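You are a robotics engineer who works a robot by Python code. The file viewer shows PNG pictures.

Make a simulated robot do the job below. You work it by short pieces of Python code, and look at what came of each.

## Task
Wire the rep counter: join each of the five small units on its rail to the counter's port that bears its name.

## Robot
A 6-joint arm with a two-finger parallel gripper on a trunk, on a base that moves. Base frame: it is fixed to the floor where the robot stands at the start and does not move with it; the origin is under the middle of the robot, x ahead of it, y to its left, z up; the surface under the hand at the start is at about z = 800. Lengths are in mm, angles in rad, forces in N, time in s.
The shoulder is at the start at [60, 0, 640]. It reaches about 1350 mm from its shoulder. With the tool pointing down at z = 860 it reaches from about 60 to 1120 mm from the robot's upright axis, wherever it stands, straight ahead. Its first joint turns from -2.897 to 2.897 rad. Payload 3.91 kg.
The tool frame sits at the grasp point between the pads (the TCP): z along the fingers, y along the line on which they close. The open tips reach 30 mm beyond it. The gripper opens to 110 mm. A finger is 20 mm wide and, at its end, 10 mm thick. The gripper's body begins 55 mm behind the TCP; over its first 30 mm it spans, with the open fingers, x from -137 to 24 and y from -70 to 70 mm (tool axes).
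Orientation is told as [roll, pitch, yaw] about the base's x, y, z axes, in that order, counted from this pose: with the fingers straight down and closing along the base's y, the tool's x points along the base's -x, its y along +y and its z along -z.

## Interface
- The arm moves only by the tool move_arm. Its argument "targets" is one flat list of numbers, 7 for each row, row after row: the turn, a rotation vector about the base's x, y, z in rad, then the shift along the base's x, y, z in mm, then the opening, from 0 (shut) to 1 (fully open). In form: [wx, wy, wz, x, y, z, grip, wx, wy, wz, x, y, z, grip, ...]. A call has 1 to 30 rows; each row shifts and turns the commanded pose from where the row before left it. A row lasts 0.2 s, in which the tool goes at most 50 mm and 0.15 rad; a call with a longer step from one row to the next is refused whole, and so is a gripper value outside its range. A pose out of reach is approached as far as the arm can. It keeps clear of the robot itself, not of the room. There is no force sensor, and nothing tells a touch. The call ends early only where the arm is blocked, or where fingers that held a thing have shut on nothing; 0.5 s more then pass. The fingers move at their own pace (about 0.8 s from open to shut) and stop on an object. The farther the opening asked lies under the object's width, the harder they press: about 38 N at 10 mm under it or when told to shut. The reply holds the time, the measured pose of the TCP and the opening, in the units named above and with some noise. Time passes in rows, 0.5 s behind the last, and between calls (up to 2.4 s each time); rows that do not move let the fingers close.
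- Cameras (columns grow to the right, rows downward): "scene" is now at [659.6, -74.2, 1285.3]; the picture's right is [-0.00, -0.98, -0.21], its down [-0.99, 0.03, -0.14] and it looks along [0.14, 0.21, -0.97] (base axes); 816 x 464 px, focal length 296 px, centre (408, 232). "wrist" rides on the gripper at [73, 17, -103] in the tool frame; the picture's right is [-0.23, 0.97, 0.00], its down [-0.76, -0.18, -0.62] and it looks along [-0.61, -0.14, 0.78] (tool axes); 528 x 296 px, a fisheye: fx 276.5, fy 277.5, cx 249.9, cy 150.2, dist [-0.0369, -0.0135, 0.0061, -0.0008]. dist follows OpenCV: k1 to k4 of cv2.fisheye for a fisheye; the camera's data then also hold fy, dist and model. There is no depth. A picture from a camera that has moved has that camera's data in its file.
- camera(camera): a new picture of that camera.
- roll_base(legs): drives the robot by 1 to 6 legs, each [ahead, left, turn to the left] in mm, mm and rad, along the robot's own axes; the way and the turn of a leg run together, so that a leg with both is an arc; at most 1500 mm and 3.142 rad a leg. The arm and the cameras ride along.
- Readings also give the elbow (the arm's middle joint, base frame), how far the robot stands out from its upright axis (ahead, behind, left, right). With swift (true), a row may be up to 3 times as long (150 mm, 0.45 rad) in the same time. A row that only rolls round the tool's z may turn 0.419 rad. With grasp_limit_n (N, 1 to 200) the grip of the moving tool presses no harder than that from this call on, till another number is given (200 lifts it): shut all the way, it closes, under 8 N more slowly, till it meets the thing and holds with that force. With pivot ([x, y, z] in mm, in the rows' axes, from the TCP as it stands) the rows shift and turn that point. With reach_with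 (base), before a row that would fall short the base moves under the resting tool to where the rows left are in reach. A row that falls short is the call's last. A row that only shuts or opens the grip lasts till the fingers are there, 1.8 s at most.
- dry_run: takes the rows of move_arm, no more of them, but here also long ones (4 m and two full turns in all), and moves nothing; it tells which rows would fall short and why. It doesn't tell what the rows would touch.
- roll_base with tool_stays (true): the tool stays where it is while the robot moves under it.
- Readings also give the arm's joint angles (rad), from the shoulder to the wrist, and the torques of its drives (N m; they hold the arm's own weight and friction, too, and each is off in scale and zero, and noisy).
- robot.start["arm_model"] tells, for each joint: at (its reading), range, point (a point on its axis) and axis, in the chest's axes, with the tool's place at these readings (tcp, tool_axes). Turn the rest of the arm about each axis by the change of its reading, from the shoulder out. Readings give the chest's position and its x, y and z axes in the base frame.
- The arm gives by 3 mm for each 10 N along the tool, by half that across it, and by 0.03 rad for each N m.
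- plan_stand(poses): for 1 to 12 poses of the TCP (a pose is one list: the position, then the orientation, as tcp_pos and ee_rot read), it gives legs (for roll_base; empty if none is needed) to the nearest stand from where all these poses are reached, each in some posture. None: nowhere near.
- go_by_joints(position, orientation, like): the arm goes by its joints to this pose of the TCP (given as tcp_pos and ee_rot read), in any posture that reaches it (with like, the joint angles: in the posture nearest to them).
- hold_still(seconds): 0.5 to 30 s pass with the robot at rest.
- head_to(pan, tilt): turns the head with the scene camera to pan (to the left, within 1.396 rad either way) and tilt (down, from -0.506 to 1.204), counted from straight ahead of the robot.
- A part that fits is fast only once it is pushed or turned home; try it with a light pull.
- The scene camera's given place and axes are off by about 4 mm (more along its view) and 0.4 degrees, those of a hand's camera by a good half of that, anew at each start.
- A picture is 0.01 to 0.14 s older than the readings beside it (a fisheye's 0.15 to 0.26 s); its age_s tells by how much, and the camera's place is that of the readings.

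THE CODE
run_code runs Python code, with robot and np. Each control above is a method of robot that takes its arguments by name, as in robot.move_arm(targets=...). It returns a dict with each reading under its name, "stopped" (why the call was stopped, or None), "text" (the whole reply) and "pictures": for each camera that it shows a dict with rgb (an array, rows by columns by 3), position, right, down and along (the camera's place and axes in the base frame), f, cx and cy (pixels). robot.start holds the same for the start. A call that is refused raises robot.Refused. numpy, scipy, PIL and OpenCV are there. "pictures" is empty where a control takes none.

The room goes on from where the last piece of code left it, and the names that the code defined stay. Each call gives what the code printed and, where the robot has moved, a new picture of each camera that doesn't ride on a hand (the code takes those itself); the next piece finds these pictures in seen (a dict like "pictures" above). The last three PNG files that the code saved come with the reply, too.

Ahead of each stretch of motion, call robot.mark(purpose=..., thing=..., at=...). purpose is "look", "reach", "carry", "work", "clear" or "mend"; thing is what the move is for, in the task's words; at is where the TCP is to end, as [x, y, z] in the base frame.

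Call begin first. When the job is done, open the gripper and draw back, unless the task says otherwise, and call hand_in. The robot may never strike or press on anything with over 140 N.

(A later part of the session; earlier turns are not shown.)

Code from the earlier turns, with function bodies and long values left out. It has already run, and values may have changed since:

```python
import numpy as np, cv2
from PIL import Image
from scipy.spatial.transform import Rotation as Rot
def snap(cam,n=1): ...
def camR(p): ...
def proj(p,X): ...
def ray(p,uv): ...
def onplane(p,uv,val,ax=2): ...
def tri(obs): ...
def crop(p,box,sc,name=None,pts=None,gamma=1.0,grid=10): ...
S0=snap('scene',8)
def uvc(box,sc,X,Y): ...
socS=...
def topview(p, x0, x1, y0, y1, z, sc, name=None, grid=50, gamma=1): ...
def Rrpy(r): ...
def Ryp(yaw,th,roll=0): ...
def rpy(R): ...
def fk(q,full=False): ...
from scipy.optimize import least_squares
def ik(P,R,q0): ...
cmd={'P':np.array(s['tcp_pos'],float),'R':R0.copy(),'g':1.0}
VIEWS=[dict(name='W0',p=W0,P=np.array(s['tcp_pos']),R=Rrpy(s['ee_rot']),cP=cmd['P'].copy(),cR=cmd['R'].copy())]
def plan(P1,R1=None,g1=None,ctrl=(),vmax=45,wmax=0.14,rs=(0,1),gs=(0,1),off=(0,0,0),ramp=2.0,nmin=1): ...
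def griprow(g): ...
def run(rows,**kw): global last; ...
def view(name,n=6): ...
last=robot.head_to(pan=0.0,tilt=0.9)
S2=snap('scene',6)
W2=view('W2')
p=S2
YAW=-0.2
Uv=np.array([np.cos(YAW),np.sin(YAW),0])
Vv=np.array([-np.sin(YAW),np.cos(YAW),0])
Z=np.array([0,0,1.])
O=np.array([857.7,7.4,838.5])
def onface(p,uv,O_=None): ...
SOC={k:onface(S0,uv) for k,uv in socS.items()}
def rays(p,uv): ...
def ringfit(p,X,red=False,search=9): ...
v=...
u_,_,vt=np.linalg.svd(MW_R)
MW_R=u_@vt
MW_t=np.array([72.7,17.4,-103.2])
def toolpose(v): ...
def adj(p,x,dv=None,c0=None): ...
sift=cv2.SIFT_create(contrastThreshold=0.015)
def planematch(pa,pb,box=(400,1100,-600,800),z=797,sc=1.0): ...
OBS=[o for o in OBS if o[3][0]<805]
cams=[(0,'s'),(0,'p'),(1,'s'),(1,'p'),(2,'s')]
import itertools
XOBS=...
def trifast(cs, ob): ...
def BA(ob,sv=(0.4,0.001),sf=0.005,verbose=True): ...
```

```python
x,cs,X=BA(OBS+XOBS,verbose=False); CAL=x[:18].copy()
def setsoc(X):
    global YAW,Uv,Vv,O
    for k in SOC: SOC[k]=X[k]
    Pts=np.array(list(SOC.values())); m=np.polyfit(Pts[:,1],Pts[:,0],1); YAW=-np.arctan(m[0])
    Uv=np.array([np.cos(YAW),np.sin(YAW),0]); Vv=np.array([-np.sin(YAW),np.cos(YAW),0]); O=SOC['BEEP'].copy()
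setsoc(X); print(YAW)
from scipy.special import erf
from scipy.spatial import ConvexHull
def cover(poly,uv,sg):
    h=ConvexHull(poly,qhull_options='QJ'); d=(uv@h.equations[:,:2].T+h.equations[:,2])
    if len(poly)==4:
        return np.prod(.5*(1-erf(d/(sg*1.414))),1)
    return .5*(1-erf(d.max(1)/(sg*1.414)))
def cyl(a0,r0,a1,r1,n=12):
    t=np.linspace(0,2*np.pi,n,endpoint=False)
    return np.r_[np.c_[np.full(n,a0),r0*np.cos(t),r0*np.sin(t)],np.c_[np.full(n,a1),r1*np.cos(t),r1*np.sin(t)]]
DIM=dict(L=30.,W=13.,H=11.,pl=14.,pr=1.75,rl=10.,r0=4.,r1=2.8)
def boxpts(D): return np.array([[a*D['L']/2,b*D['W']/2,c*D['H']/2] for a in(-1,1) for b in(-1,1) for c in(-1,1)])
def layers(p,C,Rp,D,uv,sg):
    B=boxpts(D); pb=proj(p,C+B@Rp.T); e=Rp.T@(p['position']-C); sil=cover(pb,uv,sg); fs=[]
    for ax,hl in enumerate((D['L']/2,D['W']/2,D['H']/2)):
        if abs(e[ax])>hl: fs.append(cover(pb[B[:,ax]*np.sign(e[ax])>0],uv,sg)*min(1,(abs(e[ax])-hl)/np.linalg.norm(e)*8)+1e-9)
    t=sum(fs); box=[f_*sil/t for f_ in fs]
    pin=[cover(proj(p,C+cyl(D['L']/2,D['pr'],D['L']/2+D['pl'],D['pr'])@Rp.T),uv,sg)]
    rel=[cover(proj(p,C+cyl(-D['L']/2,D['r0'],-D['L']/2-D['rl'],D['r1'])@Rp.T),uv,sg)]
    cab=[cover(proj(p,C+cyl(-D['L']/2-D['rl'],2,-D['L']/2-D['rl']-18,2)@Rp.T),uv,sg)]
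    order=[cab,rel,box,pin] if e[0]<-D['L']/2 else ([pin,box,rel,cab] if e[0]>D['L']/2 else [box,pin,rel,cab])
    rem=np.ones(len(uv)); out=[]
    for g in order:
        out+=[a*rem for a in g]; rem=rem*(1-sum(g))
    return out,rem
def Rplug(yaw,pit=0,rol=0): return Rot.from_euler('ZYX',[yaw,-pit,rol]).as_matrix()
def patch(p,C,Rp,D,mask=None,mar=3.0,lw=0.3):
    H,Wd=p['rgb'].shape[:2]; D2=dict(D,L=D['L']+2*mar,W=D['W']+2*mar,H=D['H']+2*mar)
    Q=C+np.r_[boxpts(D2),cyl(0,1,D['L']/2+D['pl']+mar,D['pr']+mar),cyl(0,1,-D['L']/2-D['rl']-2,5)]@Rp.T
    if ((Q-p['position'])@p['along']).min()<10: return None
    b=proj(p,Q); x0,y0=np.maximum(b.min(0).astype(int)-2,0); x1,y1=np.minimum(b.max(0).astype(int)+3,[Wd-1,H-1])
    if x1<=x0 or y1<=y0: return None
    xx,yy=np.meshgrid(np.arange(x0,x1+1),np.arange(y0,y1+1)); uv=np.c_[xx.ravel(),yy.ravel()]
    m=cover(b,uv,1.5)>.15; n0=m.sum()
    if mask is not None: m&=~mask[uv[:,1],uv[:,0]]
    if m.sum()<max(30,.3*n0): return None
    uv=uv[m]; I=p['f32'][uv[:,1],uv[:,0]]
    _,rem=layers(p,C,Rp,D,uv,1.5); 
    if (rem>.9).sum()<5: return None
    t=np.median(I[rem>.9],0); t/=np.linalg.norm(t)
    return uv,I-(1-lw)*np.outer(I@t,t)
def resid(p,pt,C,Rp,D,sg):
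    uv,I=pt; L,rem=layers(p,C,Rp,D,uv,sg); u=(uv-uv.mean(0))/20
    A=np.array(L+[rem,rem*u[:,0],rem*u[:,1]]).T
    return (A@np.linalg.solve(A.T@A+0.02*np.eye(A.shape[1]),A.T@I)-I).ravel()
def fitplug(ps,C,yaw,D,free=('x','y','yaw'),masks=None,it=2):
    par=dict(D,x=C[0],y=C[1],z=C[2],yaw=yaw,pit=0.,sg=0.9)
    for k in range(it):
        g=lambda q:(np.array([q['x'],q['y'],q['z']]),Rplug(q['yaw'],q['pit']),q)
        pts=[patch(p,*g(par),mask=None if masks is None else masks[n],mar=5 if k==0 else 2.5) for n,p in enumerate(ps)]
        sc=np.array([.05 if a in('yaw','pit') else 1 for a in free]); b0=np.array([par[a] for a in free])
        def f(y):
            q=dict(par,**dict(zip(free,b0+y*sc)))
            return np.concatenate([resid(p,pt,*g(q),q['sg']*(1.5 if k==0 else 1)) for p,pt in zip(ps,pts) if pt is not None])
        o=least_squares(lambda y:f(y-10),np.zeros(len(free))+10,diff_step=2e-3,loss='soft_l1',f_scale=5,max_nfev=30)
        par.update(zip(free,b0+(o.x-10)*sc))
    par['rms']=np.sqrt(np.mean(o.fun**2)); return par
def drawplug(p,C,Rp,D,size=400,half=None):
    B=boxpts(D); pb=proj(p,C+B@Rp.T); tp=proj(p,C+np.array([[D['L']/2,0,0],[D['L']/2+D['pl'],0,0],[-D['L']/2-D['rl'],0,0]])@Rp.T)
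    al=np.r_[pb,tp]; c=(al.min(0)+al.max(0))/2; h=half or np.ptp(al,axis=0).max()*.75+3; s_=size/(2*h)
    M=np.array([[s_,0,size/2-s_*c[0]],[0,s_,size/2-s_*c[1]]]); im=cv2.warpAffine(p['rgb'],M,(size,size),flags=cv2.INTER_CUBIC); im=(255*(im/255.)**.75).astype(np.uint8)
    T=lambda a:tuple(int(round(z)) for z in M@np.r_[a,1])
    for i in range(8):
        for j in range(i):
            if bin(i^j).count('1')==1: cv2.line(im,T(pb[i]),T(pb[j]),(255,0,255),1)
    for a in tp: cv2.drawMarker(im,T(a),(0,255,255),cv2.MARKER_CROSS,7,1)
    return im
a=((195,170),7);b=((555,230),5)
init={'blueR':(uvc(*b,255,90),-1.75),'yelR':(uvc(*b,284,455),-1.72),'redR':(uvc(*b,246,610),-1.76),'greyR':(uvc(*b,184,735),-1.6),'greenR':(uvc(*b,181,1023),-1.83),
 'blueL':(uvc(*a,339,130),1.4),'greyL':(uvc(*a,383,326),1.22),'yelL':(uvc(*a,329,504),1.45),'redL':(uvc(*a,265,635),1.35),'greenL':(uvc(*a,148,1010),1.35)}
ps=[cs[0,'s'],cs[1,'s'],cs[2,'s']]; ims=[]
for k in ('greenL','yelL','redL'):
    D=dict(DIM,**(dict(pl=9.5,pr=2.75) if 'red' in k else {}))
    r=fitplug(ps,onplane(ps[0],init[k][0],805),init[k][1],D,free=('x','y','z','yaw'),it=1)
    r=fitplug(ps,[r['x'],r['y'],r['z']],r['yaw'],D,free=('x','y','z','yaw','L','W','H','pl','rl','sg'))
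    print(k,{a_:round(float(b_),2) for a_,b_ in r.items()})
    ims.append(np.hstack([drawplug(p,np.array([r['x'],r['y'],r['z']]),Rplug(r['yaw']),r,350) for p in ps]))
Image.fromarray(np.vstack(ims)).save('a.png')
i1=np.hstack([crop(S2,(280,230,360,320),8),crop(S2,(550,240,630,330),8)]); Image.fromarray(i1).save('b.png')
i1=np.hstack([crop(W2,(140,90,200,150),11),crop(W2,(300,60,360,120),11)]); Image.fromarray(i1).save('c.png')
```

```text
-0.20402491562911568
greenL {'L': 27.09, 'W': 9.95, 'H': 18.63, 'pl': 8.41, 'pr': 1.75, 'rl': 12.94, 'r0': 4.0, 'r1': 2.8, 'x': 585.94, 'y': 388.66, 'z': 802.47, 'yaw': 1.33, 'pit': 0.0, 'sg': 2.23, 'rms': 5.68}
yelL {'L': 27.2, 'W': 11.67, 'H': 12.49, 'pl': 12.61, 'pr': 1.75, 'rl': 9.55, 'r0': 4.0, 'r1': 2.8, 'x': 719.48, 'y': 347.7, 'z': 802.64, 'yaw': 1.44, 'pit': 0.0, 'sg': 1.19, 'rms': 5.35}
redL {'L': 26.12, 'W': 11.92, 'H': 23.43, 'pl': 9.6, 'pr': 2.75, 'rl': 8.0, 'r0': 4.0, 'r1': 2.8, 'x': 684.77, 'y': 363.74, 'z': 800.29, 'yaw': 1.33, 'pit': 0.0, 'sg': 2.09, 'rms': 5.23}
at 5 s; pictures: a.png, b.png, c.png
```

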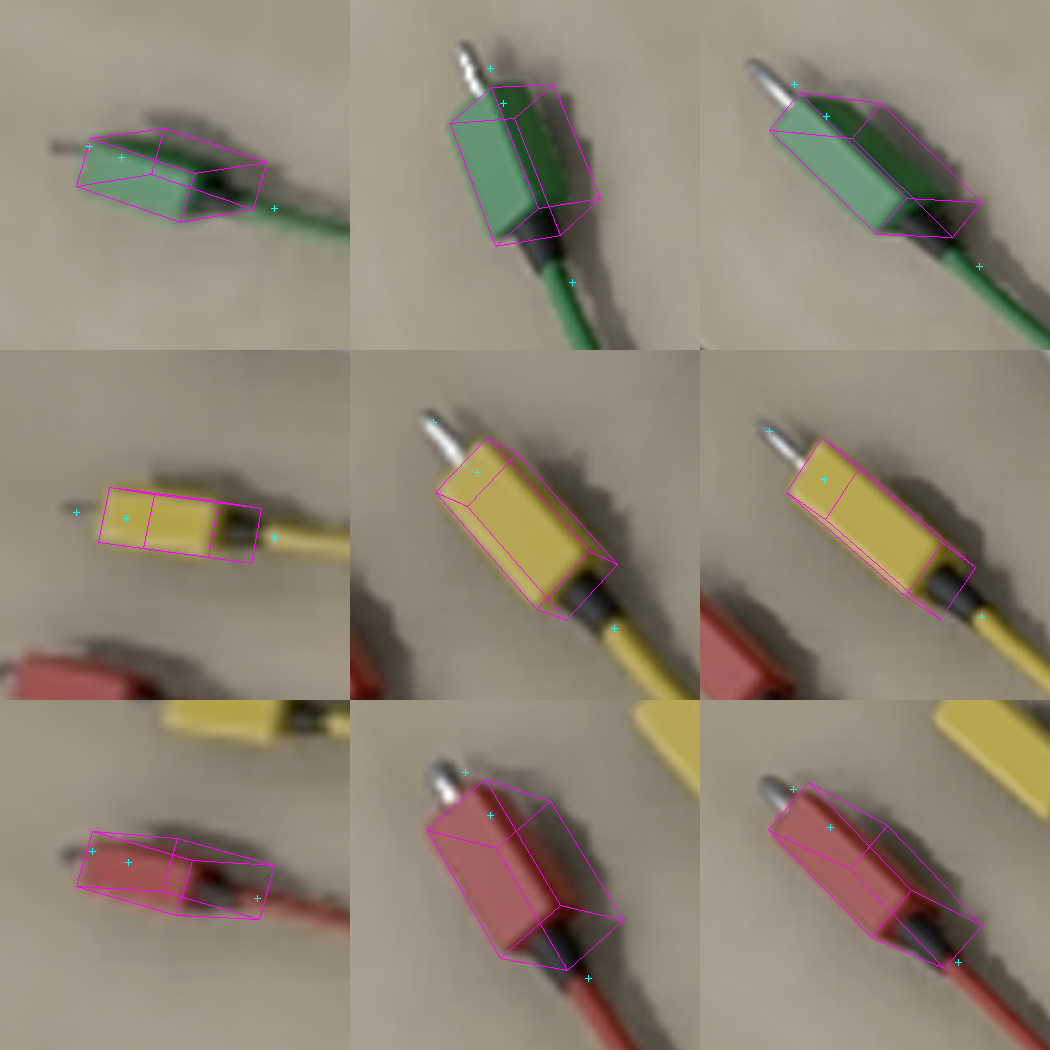

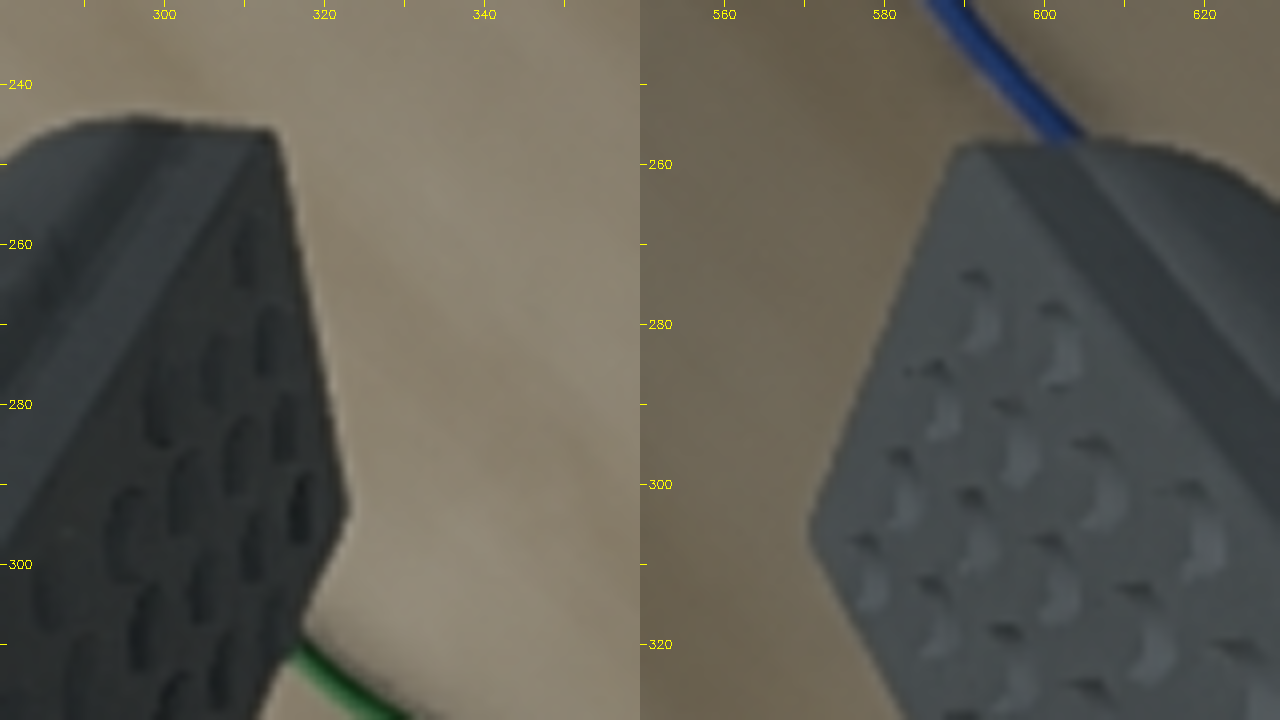

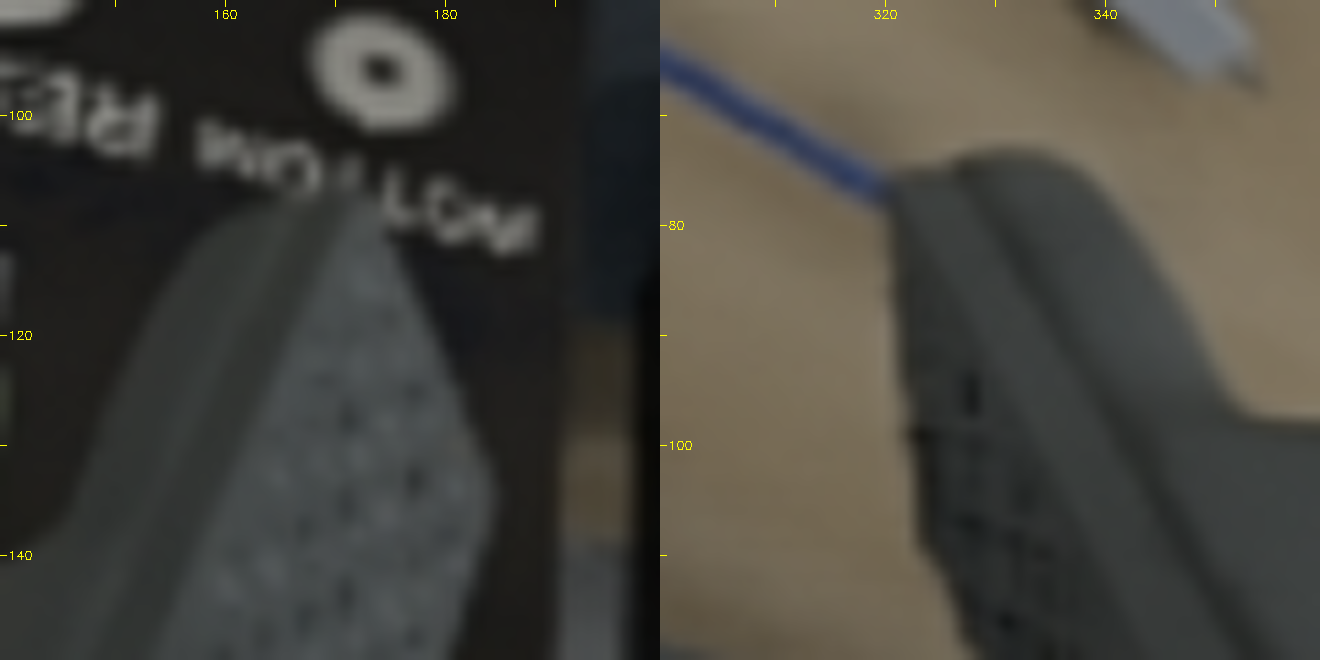

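```python
Pt,Rt=toolpose(VIEWS[2])
FC={'+y-x':((313.9,245.9),(323,109)),'+y+x':((323.4,294.1),(320.2,75.6)),'-y-x':((589.3,257.8),(185,134)),'-y+x':((570.1,306.1),(173.3,107))}
for k,(a_,b_) in FC.items():
    Xf,e=tri([(cs[2,'s'],a_),(cs[2,'p'],b_)]); print(k,(Rt.T@(Xf-Pt)).round(1),e)
print(Pt-VIEWS[2]['cP'])
def patch(p,C,Rp,D,mask=None,mar=3.0,lw=0.06):
    H,Wd=p['rgb'].shape[:2]; D2=dict(D,L=D['L']+2*mar,W=D['W']+2*mar,H=D['H']+2*mar)
    Q=C+np.r_[boxpts(D2),cyl(0,1,D['L']/2+D['pl']+mar,D['pr']+mar),cyl(0,1,-D['L']/2-D['rl']-2,5)]@Rp.T
    if ((Q-p['position'])@p['along']).min()<10: return None
    b=proj(p,Q); x0,y0=np.maximum(b.min(0).astype(int)-2,0); x1,y1=np.minimum(b.max(0).astype(int)+3,[Wd-1,H-1])
    if x1<=x0 or y1<=y0: return None
    xx,yy=np.meshgrid(np.arange(x0,x1+1),np.arange(y0,y1+1)); uv=np.c_[xx.ravel(),yy.ravel()]
    m=cover(b,uv,1.5)>.15; n0=m.sum()
    if mask is not None: m&=~mask[uv[:,1],uv[:,0]]
    if m.sum()<max(30,.3*n0): return None
    uv=uv[m]; I=p['f32'][uv[:,1],uv[:,0]]
    _,rem=layers(p,C,Rp,D,uv,1.5); 
    if (rem>.9).sum()<5: return None
    t=np.median(I[rem>.9],0); t/=np.linalg.norm(t)
    return uv,I-(1-lw)*np.outer(I@t,t)
ims=[]
for k in ('greenL','yelL','redL'):
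    D=dict(DIM,**(dict(pl=9.5,pr=2.75) if 'red' in k else {}))
    r=fitplug(ps,onplane(ps[0],init[k][0],805),init[k][1],D,free=('x','y','z','yaw'),it=1)
    r=fitplug(ps,[r['x'],r['y'],r['z']],r['yaw'],D,free=('x','y','z','yaw','L','W','H','pl','rl'))
    print(k,{a_:round(float(b_),2) for a_,b_ in r.items()})
    ims.append(np.hstack([drawplug(p,np.array([r['x'],r['y'],r['z']]),Rplug(r['yaw']),r,350) for p in ps]))
Image.fromarray(np.vstack(ims)).save('a.png')
```

```text
+y-x [-9.9 39.8 29.9] [array([-3.2, -0.1]), array([-1.6, -0.3])]
+y+x [10.1 40.2 30.4] [array([-3.3, -0. ]), array([-2. , -0.3])]
-y-x [ -9.7 -40.   30.3] [array([-4.7, -0.8]), array([-1.7,  1.1])]
-y+x [  9.1 -40.   30.2] [array([-3.7, -0.9]), array([-1.6,  1. ])]
[-0.19258128  0.54009517  2.02420144]
greenL {'L': 27.03, 'W': 10.6, 'H': 10.19, 'pl': 11.81, 'pr': 1.75, 'rl': 9.89, 'r0': 4.0, 'r1': 2.8, 'x': 584.84, 'y': 390.22, 'z': 804.95, 'yaw': 1.35, 'pit': 0.0, 'sg': 0.9, 'rms': 2.08}
yelL {'L': 28.08, 'W': 11.59, 'H': 9.51, 'pl': 12.15, 'pr': 1.75, 'rl': 9.37, 'r0': 4.0, 'r1': 2.8, 'x': 719.33, 'y': 347.28, 'z': 804.12, 'yaw': 1.44, 'pit': 0.0, 'sg': 0.9, 'rms': 2.26}
redL {'L': 28.05, 'W': 10.96, 'H': 10.91, 'pl': 8.05, 'pr': 2.75, 'rl': 8.9, 'r0': 4.0, 'r1': 2.8, 'x': 683.63, 'y': 365.02, 'z': 803.99, 'yaw': 1.37, 'pit': 0.0, 'sg': 0.9, 'rms': 2.07}
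at 5 s; pictures: a.png
```

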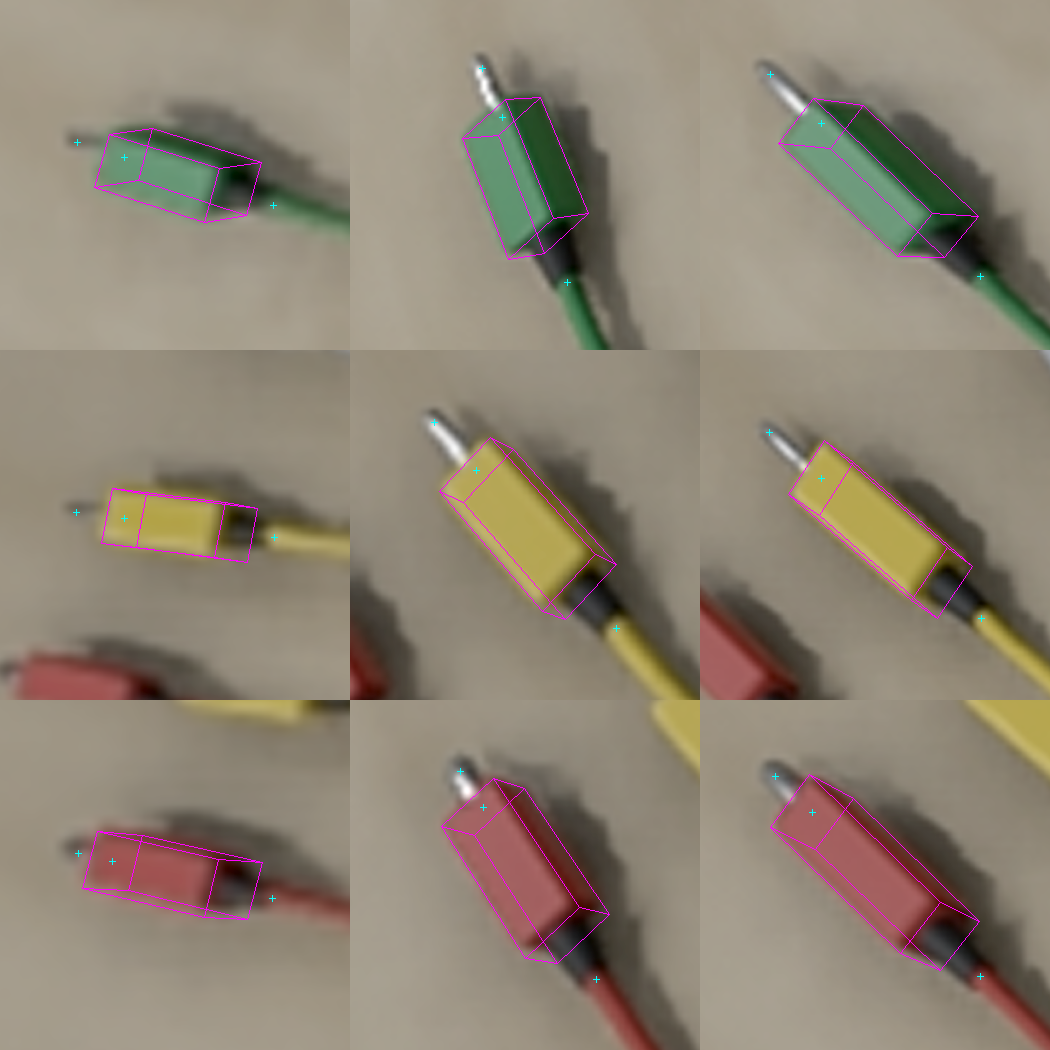

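```python
FOBS=[]
for k,(a_,b_) in FC.items():
    sy=1 if k[0]=='+' else -1; sx=1 if k[2]=='+' else -1
    FOBS+=[(2,'s',sx,sy,a_),(2,'p',sx,sy,b_)]
def BA(ob,sv=(0.4,0.001),sf=0.005,verbose=True):
    global MWD
    nV=len(VIEWS); tp=[toolpose(v) for v in VIEWS]; c0=[t[0] for t in tp]
    sig=np.r_[[2.3,2.3,3,.004,.004,.004,sf,1,1],[4,4,6,.007,.007,.007,sf,1,1],np.tile([sv[0]]*3+[sv[1]]*3,nV),[.4,.4,.4,2]]
    wt=np.array([1/0.6 if o[2][0]=='x' else 1/0.15 for o in ob])[:,None]
    def mk(x): return {(i,c):adj(v[c],x[:9] if c=='p' else x[9:18],x[18+6*i:24+6*i],c0[i]) for i,v in enumerate(VIEWS) for c in 'ps' if c in v}
    def fing(x,cs):
        o=[]
        for i,c,sx,sy,uv in FOBS:
            dv=x[18+6*i:24+6*i]; Q=tp[i][0]+dv[:3]+Rot.from_rotvec(dv[3:]).as_matrix()@tp[i][1]@(np.array([9.8*sx,sy*(VIEWS[i]['w']+x[-1])/2,30])+x[-4:-1])
            o.append((proj(cs[i,c],Q)[0]-uv)/0.7)
        return np.concatenate(o)
    def f(y):
        cs=mk(y*sig); X,res=trifast(cs,ob); r=(res*wt).ravel(); r=np.sign(r)*np.sqrt(4*np.log1p(r*r/4)); return np.r_[r,y,fing(y*sig,cs)]
    o=least_squares(f,np.zeros(len(sig)),max_nfev=40); x=o.x*sig; cs=mk(x); X,res=trifast(cs,ob)
    if verbose:
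        print('cost',o.cost,'\nwrist',x[:9].round(4),'\nscene',x[9:18].round(4),'\n',x[18:-4].reshape(-1,6).round(4),x[-4:].round(2),'\nfing',(fing(x,cs)*.7).round(1))
        for g in cs:
            m=[n for n,o_ in enumerate(ob) if (o_[0],o_[1])==g and o_[2][0]!='x']
            if m: print(g,len(m),np.sqrt((res[m]**2).mean()).round(2),end='; ')
        print()
        for k in SOC:
            if k in X: print(k,X[k].round(1),((X[k]-O)@Uv).round(1),((X[k]-O)@Vv).round(1))
    return x,cs,X
x,cs,X=BA(OBS+XOBS); CAL=x[:18].copy(); setsoc(X)
DIM=dict(L=28.,W=11.,H=10.5,pl=13.5,pr=1.75,rl=9.5,r0=4.,r1=2.8)
def dim(k): return dict(DIM,**(dict(pl=9.5,pr=2.75) if 'red' in k else {}))
PL={}; ims=[]
for k in init:
    ps=[cs[0,'s'],cs[1,'s']] if k[-1]=='L' else [cs[0,'s'],cs[0,'p']]
    r=fitplug(ps,onplane(ps[0],init[k][0],805),init[k][1],dim(k),free=('x','y','yaw')+(('z',) if k!='greenR' else ()))
    PL[k]=(np.array([r['x'],r['y'],r['z']]),r['yaw']); print(k,PL[k][0].round(1),round(r['yaw'],3))
    ims.append(drawplug(ps[0],PL[k][0],Rplug(r['yaw']),r,250))
Image.fromarray(np.vstack([np.hstack(ims[:5]),np.hstack(ims[5:])])).save('a.png')
```

```text
cost 200.83520514724026 
wrist [ 0.3876 -0.8154  3.7708  0.001   0.0001 -0.0029  0.0029 -0.7552 -0.1062] 
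scene [-0.008   0.913  -2.8066 -0.0014  0.0018 -0.0021  0.0027 -0.0356 -0.6891] 
 [[ 0.1248 -0.1701 -0.0409 -0.0003 -0.0006 -0.0004]
 [ 0.094   0.554  -0.088   0.0004  0.0003 -0.0002]
 [-0.2201 -0.3861  0.1297 -0.0003  0.0001  0.0003]] [-0.29  0.09  0.04  2.58] 
fing [-0.1 -0.5 -0.1 -0.8 -0.2 -0.4 -0.7  0.6 -0.4 -0.2 -0.7  1.  -0.6  1.  -1.1 -0.1]
(0, 'p') 8 0.09; (0, 's') 10 0.07; (1, 'p') 8 0.13; (1, 's') 5 0.16; (2, 's') 5 0.06; 
uTOP [927.3 368.5 844.1] -1.0 370.7
uBEEP [911.5 290.4 843.7] -0.6 290.9
uBAT [893.4 202.1 844. ] -0.5 200.8
BOT [873.2 104.  844.3] -0.4 100.7
RES [863.   54.9 844.6] -0.4 50.5
BEEP [853.    6.  844.7] -0.4 0.6
TOP [842.8 -42.8 844.8] -0.4 -49.3
BAT [832.8 -91.7 845. ] -0.3 -99.1
uBOT [ 813.6 -190.   843.1] 0.8 -199.3
uRES [ 790.9 -297.4  844.6] 0.4 -309.1
blueR [ 696.9 -263.7  805.9] -1.769
yelR [ 595.  -261.1  807.6] -1.751
redR [ 552.8 -248.4  807.3] -1.77
greyR [ 519.1 -230.2  807.5] -1.575
greenR [ 443.4 -224.7  805. ] -1.797
blueL [823.2 355.1 803.2] 1.379
greyL [766.  336.4 803.5] 1.204
yelL [718.1 347.5 805.3] 1.443
redL [682.6 365.3 805.7] 1.372
greenL [583.8 390.2 806.3] 1.347
at 5 s; pictures: a.png
```

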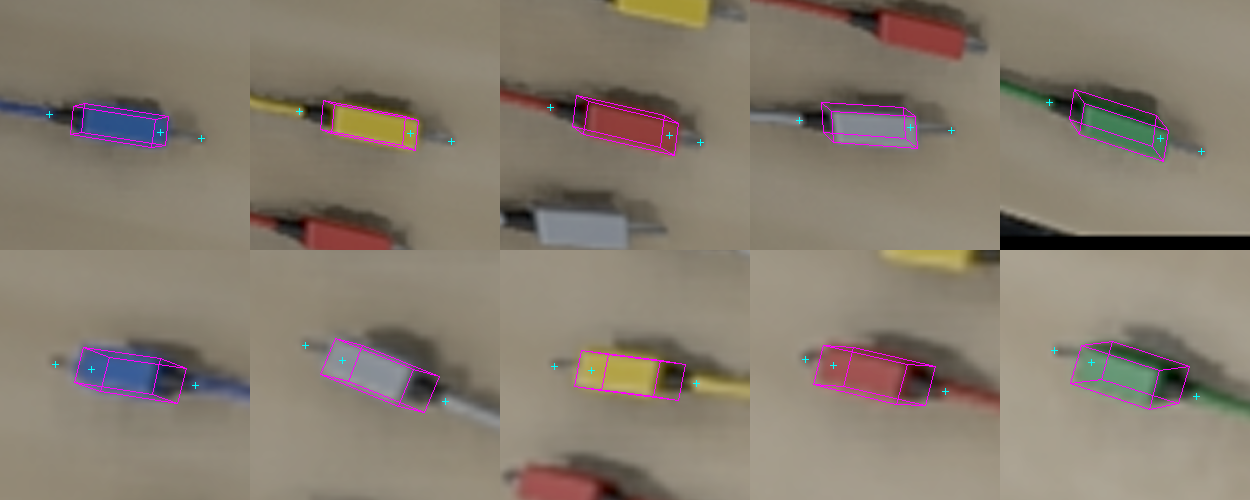

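```python
TH=np.radians(47); KO=np.array([9.8,0,30.])
def fw(yaw): return np.array([np.cos(yaw),np.sin(yaw),0])
def look(name,n=5):
    view(name,n); v=VIEWS[-1]; v['s']=snap('scene',n)
    v['cp']=adj(v['p'],CAL[:9]); v['cs']=adj(v['s'],CAL[9:18]); v['tP'],v['tR']=toolpose(v)
    print(' tool-cmd',(v['tP']-v['cP']).round(2),Rot.from_matrix(v['tR']@v['cR'].T).as_rotvec().round(4),'head',last['head pan, tilt'],(v['tR'].T@(v['s']['position']-v['tP'])).round(2),'out',last['stands out'][0])
    return v
cmd['P']=cmd['P']+np.array([-0.3,0.7,1.4])   # book-keeping only: start reading was noisy
C,yaw=PL['blueL']
robot.mark(purpose='reach',thing='blue lead, left plug',at=list(C-3*fw(yaw)-[0,0,3]-Ryp(yaw,TH)@KO))
Kh=C-16*fw(yaw); Kh[2]=828
run(plan(Kh,Ryp(yaw,TH),30/110,ctrl=[Kh+[-25,-50,70]],off=KO,rs=(0,.92)))
v=look('h_blueL')
crop(v['cp'],(0,0,528,296),3,'a.png',grid=20)
```

```text
9 rows t 7.1 stopped None tcp [815.4 324.9 856. ] err [-1.9  0.4  0.4] rerr [-0.001  0.002  0.   ] grip 29.3 
   q [-0.241, 0.318, 0.0, 1.689, 0.937, 0.969, -1.634] tau [-0.68, -44.7, -0.17, -21.27, 0.9, -0.05, 0.24]
h_blueL cam in read tool [  74.33   16.86 -102.31] in cmd tool [  73.86   18.71 -102.62]
 tool-cmd [-1.28 -0.15 -1.34] [-0.0011 -0.0006 -0.0006] head [0.072, 0.541] [-61.08   6.81 -39.39] out 866.0
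at 7 s; pictures: scene, a.png
```

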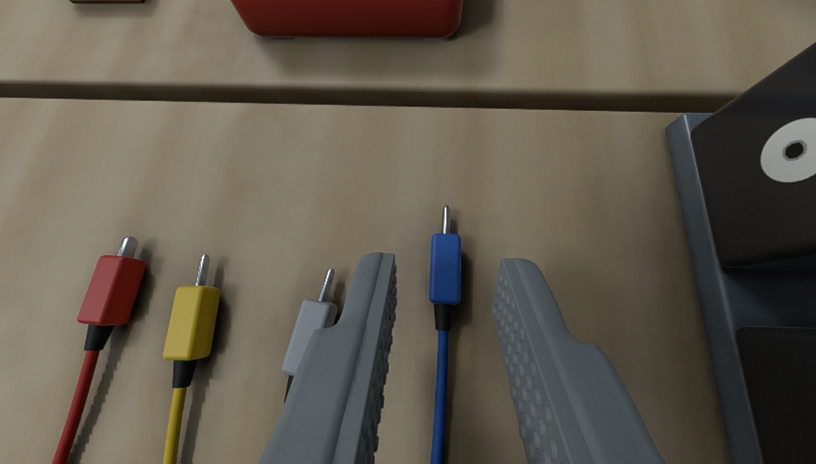

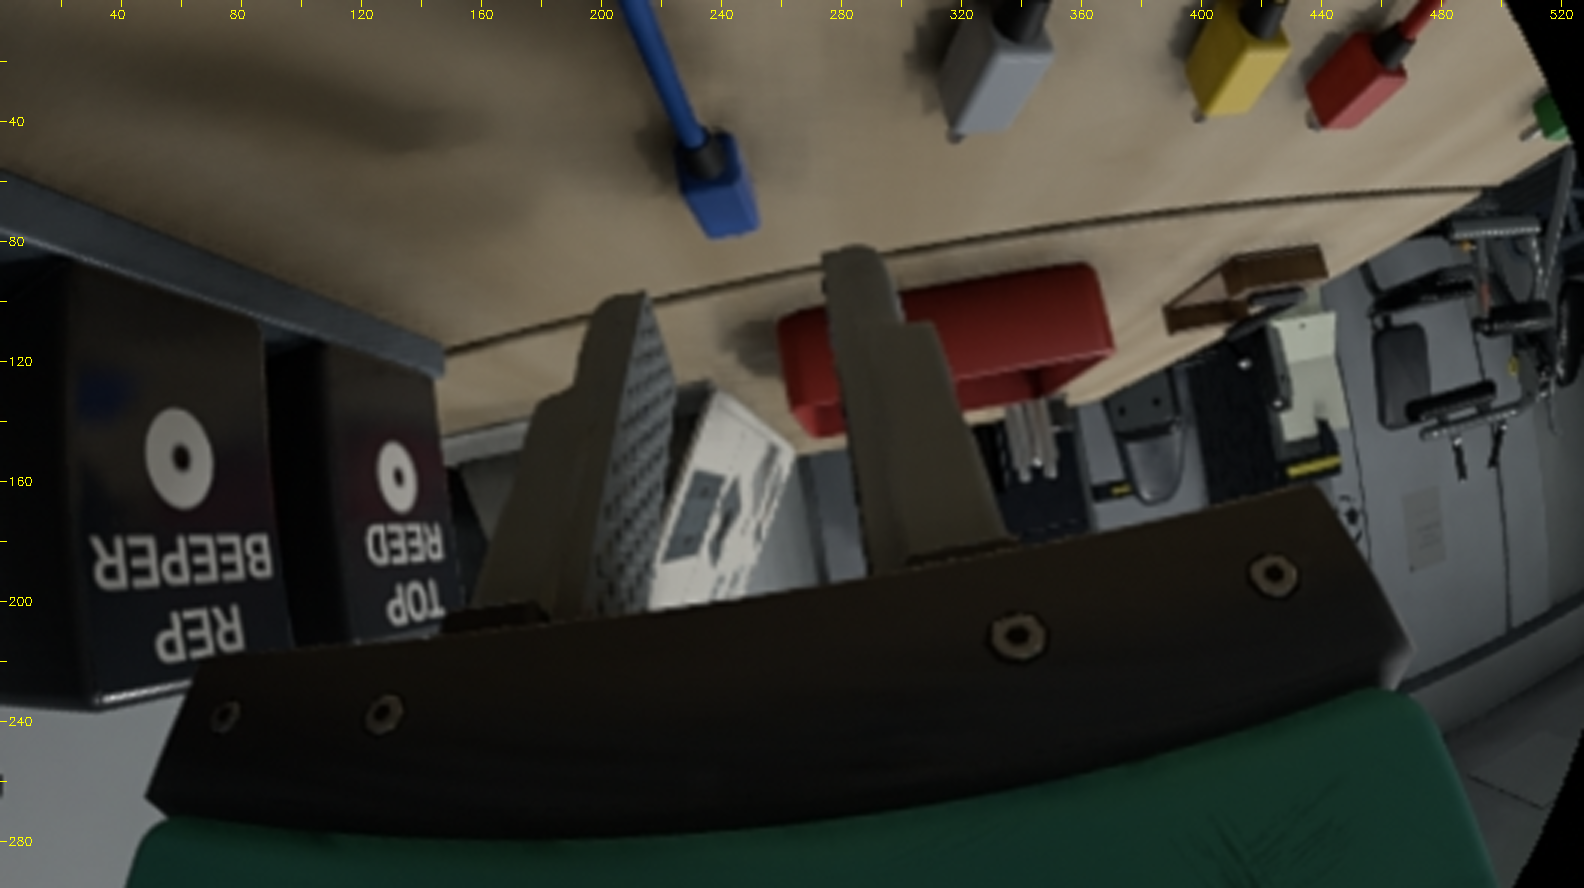

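```python
def fcorn(v,sx,sy,dw=2.0): return v['tP']+v['tR']@np.array([9.8*sx,sy*(v['w']+dw)/2,30])
pts=[fcorn(v,sx,sy) for sx in(-1,1) for sy in (-1,1)]
for vv in VIEWS[2:]:
    tP,tR=toolpose(vv); print((tR.T@(vv['s']['position']-tP)).round(2),(tR.T@camR(vv['s'])).T.round(4))
crop(v['cs'],(370,195,530,335),8,'a.png',pts=proj(v['cs'],pts),gamma=.8)
crop(v['cp'],(190,35,310,145),10,'b.png',pts=proj(v['cp'],pts),gamma=.8)
def addrings(i,keys=None,search=4):
    v=VIEWS[i]
    for c in 'ps':
        for k in keys or SOC:
            r=ringfit(v['c'+c],SOC[k],'BAT' in k,search)
            if r and r['cc']>.8 and r['rel']<.1:
                OBS.append((i,c,k,r['uv'])); print(i,c,k,r['uv'].round(2),r['d'].round(1),round(r['ro'],2),round(r['ri'],2),round(r['rel'],2),round(r['cc'],2))
addrings(3)
ims=[]
for k in ('blueL','yelL','redL'):
    ps=[v['cs'],v['cp']]
    r=fitplug(ps,PL[k][0],PL[k][1],dim(k),free=('x','y','z','yaw'),it=1)
    r=fitplug(ps,[r['x'],r['y'],r['z']],r['yaw'],dim(k),free=('x','y','z','yaw','L','W','H','rl'))
    print(k,{a_:round(float(b_),3) for a_,b_ in r.items()})
    ims.append(np.vstack([drawplug(p,np.array([r['x'],r['y'],r['z']]),Rplug(r['yaw']),r,450) for p in ps]))
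Image.fromarray(np.hstack(ims)).save('c.png')
```

```text
[-59.76   6.73 -39.85] [[ 0.0001 -0.9973  0.0743]
 [ 0.8572 -0.0382 -0.5137]
 [ 0.5151  0.0637  0.8548]]
[-61.08   6.81 -39.39] [[ 0.0007 -0.9972  0.0736]
 [ 0.8572 -0.0373 -0.5137]
 [ 0.515   0.0634  0.8548]]
3 p uTOP [132.15 158.65] [-0.9 -0.4] 9.24 2.3 0.09 0.88
3 p uBEEP [ 59.67 152.24] [-0.9 -0.1] 9.2 2.52 0.06 0.91
3 s uTOP [794.69 150.37] [-0.4  1.1] 9.11 2.52 0.07 0.87
blueL {'L': 27.73, 'W': 11.703, 'H': 10.539, 'pl': 13.5, 'pr': 1.75, 'rl': 10.737, 'r0': 4.0, 'r1': 2.8, 'x': 823.158, 'y': 354.486, 'z': 804.088, 'yaw': 1.375, 'pit': 0.0, 'sg': 0.9, 'rms': 3.133}
yelL {'L': 28.417, 'W': 11.745, 'H': 10.302, 'pl': 13.5, 'pr': 1.75, 'rl': 10.311, 'r0': 4.0, 'r1': 2.8, 'x': 716.486, 'y': 347.868, 'z': 803.349, 'yaw': 1.434, 'pit': 0.0, 'sg': 0.9, 'rms': 2.751}
redL {'L': 28.331, 'W': 10.851, 'H': 11.337, 'pl': 9.5, 'pr': 2.75, 'rl': 10.21, 'r0': 4.0, 'r1': 2.8, 'x': 679.675, 'y': 366.262, 'z': 802.784, 'yaw': 1.36, 'pit': 0.0, 'sg': 0.9, 'rms': 2.674}
at 7 s; pictures: a.png, b.png, c.png
```

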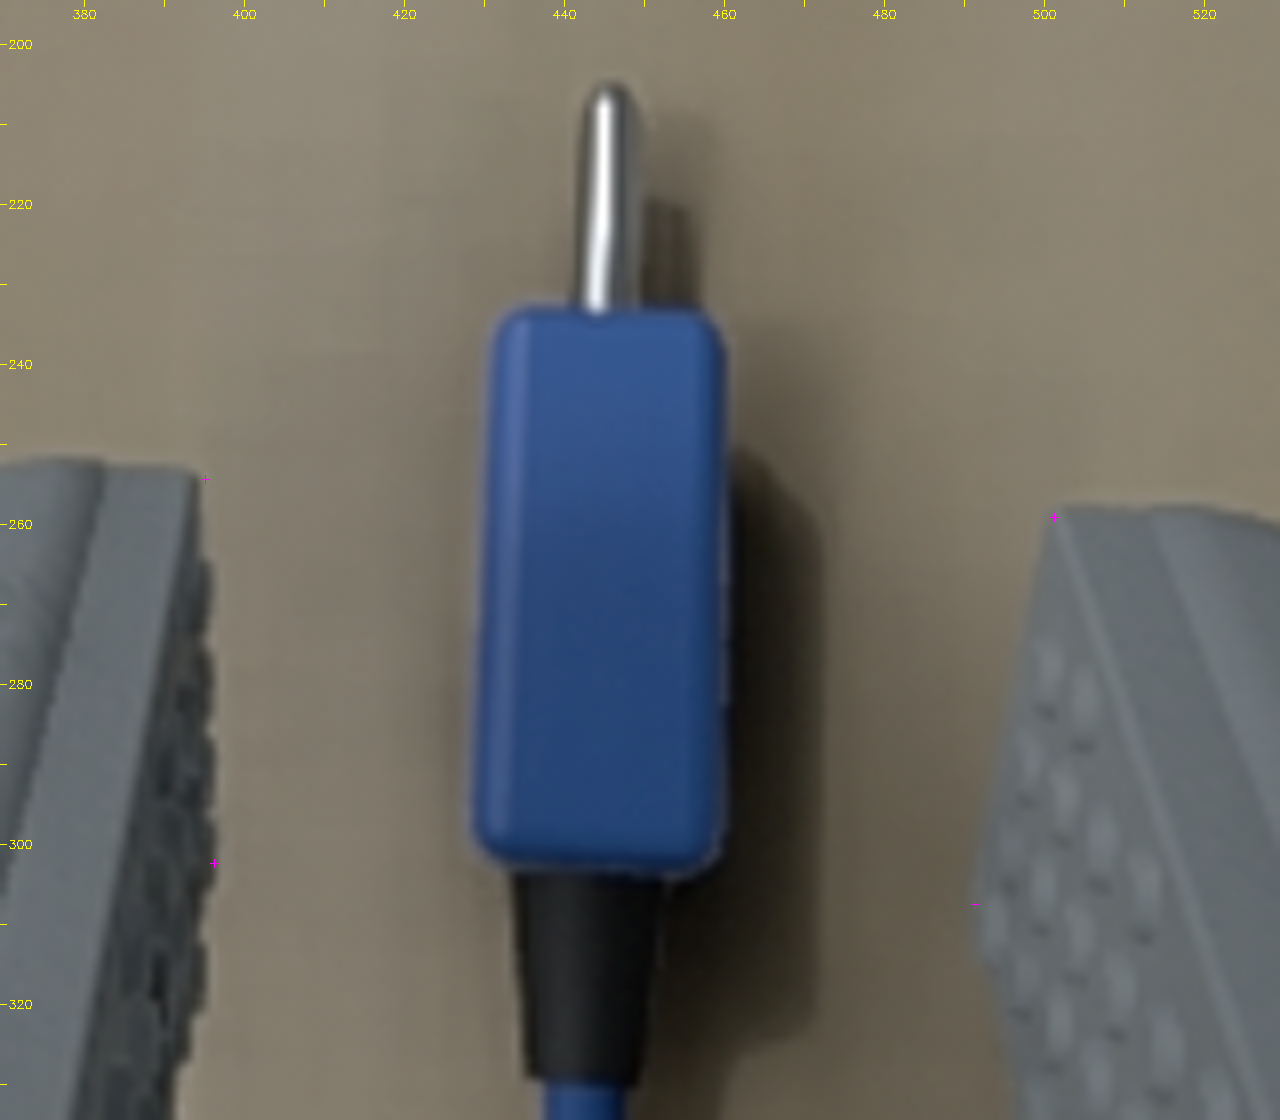

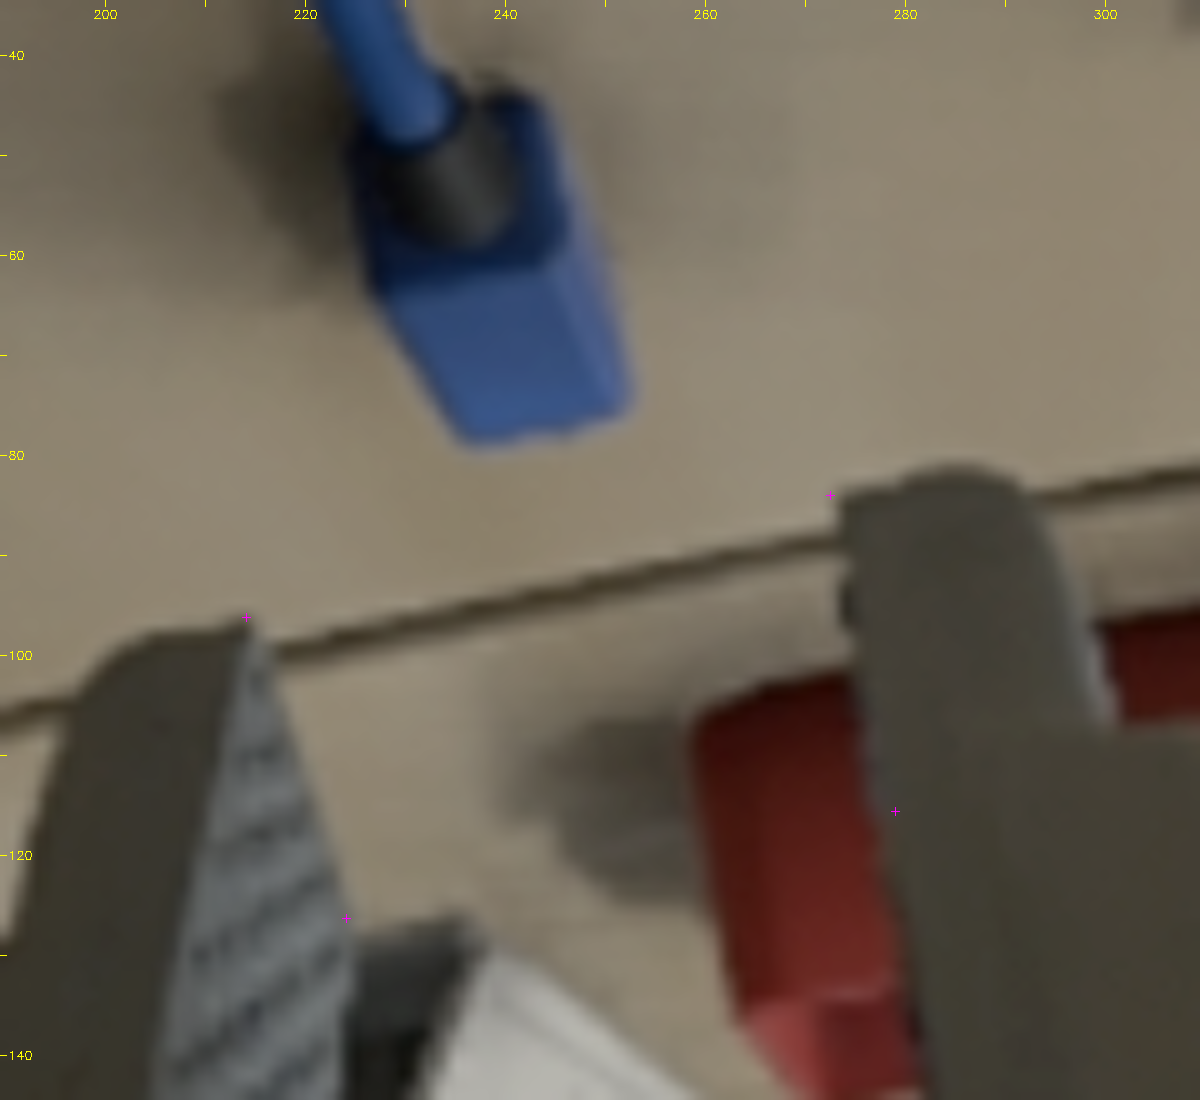

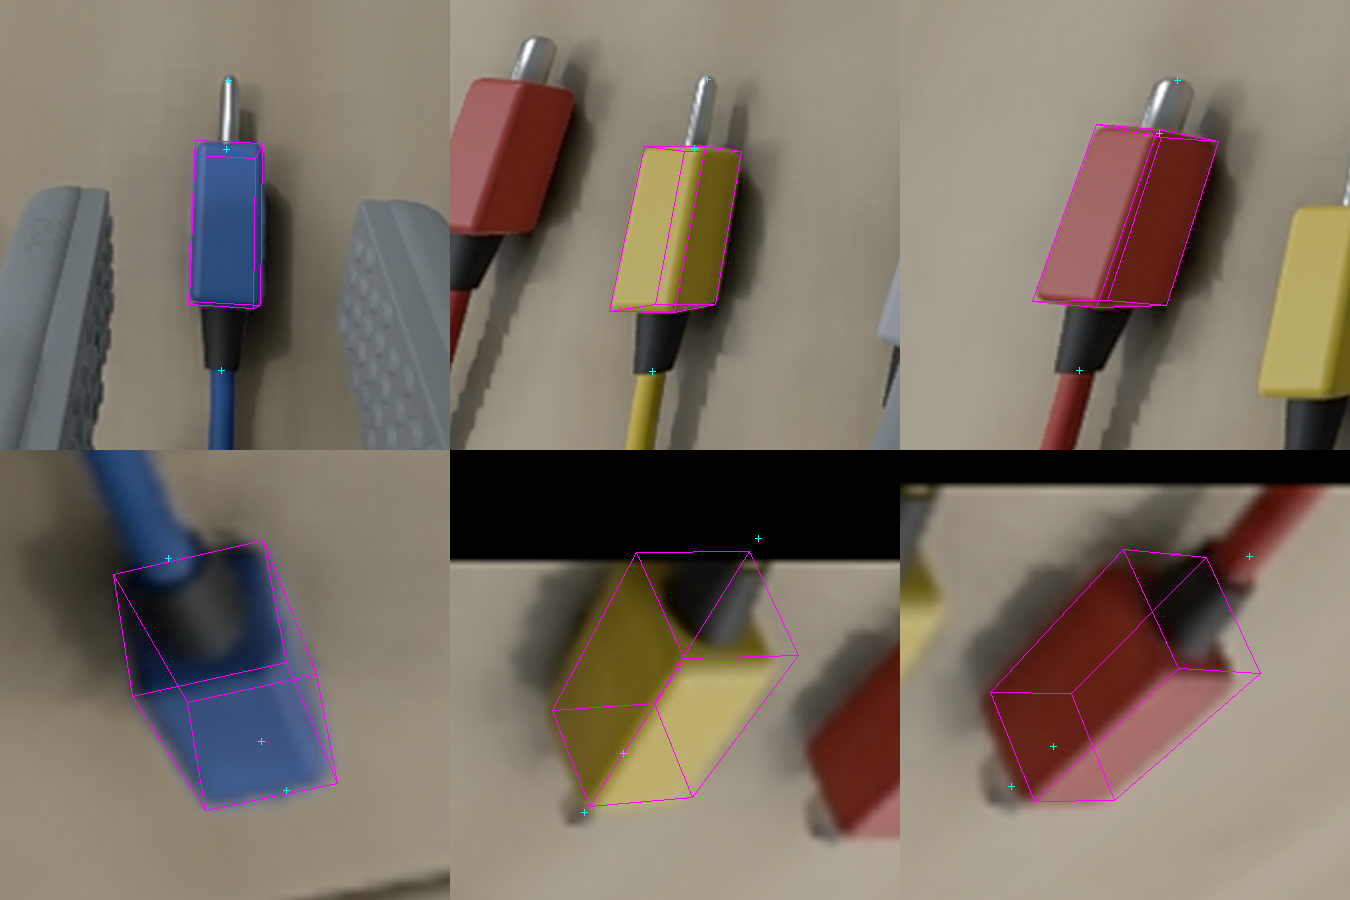

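```python
FOBS+=[(3,'s',-1,1,(394.1,253.1)),(3,'s',-1,-1,(501.5,257.7)),(3,'s',1,-1,(490.7,307.6)),(3,'p',1,1,(273.3,83.9)),(3,'p',1,-1,(214.4,96.5)),(3,'p',-1,-1,(225.3,127))]
DIM.update(L=28.,W=11.4,H=11.,pl=14.,rl=10.5,r0=4.2,r1=3.)
for k in ('blueL','yelL','redL'):
    for (i,c) in [(0,'s'),(1,'s'),(1,'p'),(2,'s'),(3,'s'),(3,'p')]:
        if k=='blueL' and (i,c) in[(1,'p'),(2,'s')]: continue
        p=cs[i,c] if i<3 else v['c'+c]
        r=fitplug([p],np.r_[PL[k][0][:2],804.5],PL[k][1],dim(k),free=('x','y'))
        OBS.append((i,c,k,proj(p,[r['x'],r['y'],r['z']])[0]))
x,cs,X=BA(OBS+XOBS); CAL=x[:18].copy(); setsoc(X)
for k in ('blueL','yelL','redL'): print(k,X[k])
v['cp']=adj(v['p'],CAL[:9]); v['cs']=adj(v['s'],CAL[9:18])
r=fitplug([v['cs'],v['cp']],X['blueL'],1.375,dim('blue'),free=('x','y','z','yaw','pit'))
print({a_:round(float(b_),3) for a_,b_ in r.items()})
```

```text
cost 229.18338606937414 
wrist [ 0.2942 -0.782   4.9309  0.0001  0.0005 -0.0034  0.0026 -0.7522  0.1456] 
scene [ 0.1839  1.3774 -0.9051 -0.0006  0.003  -0.0044  0.0002  0.18   -0.3284] 
 [[ 0.0839 -0.1297  0.1392  0.0001 -0.0004 -0.0005]
 [-0.2597  0.3469 -0.1627  0.0006  0.0007  0.0001]
 [ 0.1535 -0.2482  0.191  -0.0003 -0.0005 -0.0003]
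 [ 0.0223  0.0295 -0.1688 -0.0001 -0.0001  0.0004]] [-0.33  0.09  0.    1.43] 
fing [-0.9 -1.3 -0.5 -0.8 -0.9 -0.2 -1.1  0.3  0.2 -0.4 -0.2  0.8 -0.5  1.8 -0.6 -0.7  0.6 -0.1 -0.4  0.2  0.3 -0.2 -0.7  0.2  0.4 -0.3 -0.4 -0.5]
(0, 'p') 8 0.09; (0, 's') 13 0.13; (1, 'p') 10 0.14; (1, 's') 8 0.19; (2, 's') 7 0.05; (3, 'p') 5 0.09; (3, 's') 4 0.12; 
uTOP [927.3 368.6 843.6] 0.1 370.1
uBEEP [911.5 290.4 843.4] 0.3 290.4
uBAT [893.6 202.3 843.5] 0.4 200.5
BOT [873.6 104.3 843.7] 0.5 100.5
RES [863.6  55.2 843.8] 0.5 50.3
BEEP [853.7   6.2 843.8] 0.7 0.4
TOP [843.7 -42.7 843.9] 0.6 -49.5
BAT [833.7 -91.6 843.9] 0.8 -99.5
uBOT [ 815.  -190.3  841.3] 2.1 -199.9
uRES [ 792.4 -298.   842.7] 1.6 -310.0
blueL [823.15798135 354.31757044 804.32532929]
yelL [718.50237301 347.65646091 803.54212564]
redL [682.86448632 365.45475328 803.6476335 ]
{'L': 28.0, 'W': 11.4, 'H': 11.0, 'pl': 14.0, 'pr': 1.75, 'rl': 10.5, 'r0': 4.2, 'r1': 3.0, 'x': 823.236, 'y': 354.366, 'z': 804.082, 'yaw': 1.376, 'pit': -0.015, 'sg': 0.9, 'rms': 3.324}
at 7 s; pictures: none, as the robot has not moved
```

```python
def descend(v,C,yaw,back=3.5,below=4.5):
    e=v['tP']-v['cP']
    K=C-back*fw(yaw)-[0,0,below]-e
    return plan(K,Ryp(yaw,TH),off=KO,vmax=12,ramp=1.5)
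C=np.array([r['x'],r['y'],r['z']]); yaw=r['yaw']; PL['blueL']=(C,yaw)
run(descend(v,C,yaw))
v=look('d_blueL'); print('K',v['tP']+v['tR']@KO)
crop(v['cp'],(0,0,528,296),2,'a.png',grid=20)
```

```text
4 rows t 8.4 stopped None tcp [819.3 336.3 830. ] err [-1.6  0.2  1.4] rerr [-0.     0.001  0.002] grip 29.3 
   q [-0.255, 0.344, 0.0, 1.702, 0.962, 0.935, -1.663] tau [-1.33, -45.72, -0.19, -20.69, 0.86, -0.05, 0.24]
d_blueL cam in read tool [  72.91   16.79 -101.87] in cmd tool [  71.92   18.13 -103.01]
 tool-cmd [-0.98  0.91  0.27] [-0.0016 -0.0005  0.0034] head [0.072, 0.541] [-59.83   6.72 -39.81] out 870.0
K [822.81879157 351.96287862 801.16734125]
at 8 s; pictures: scene, a.png
```

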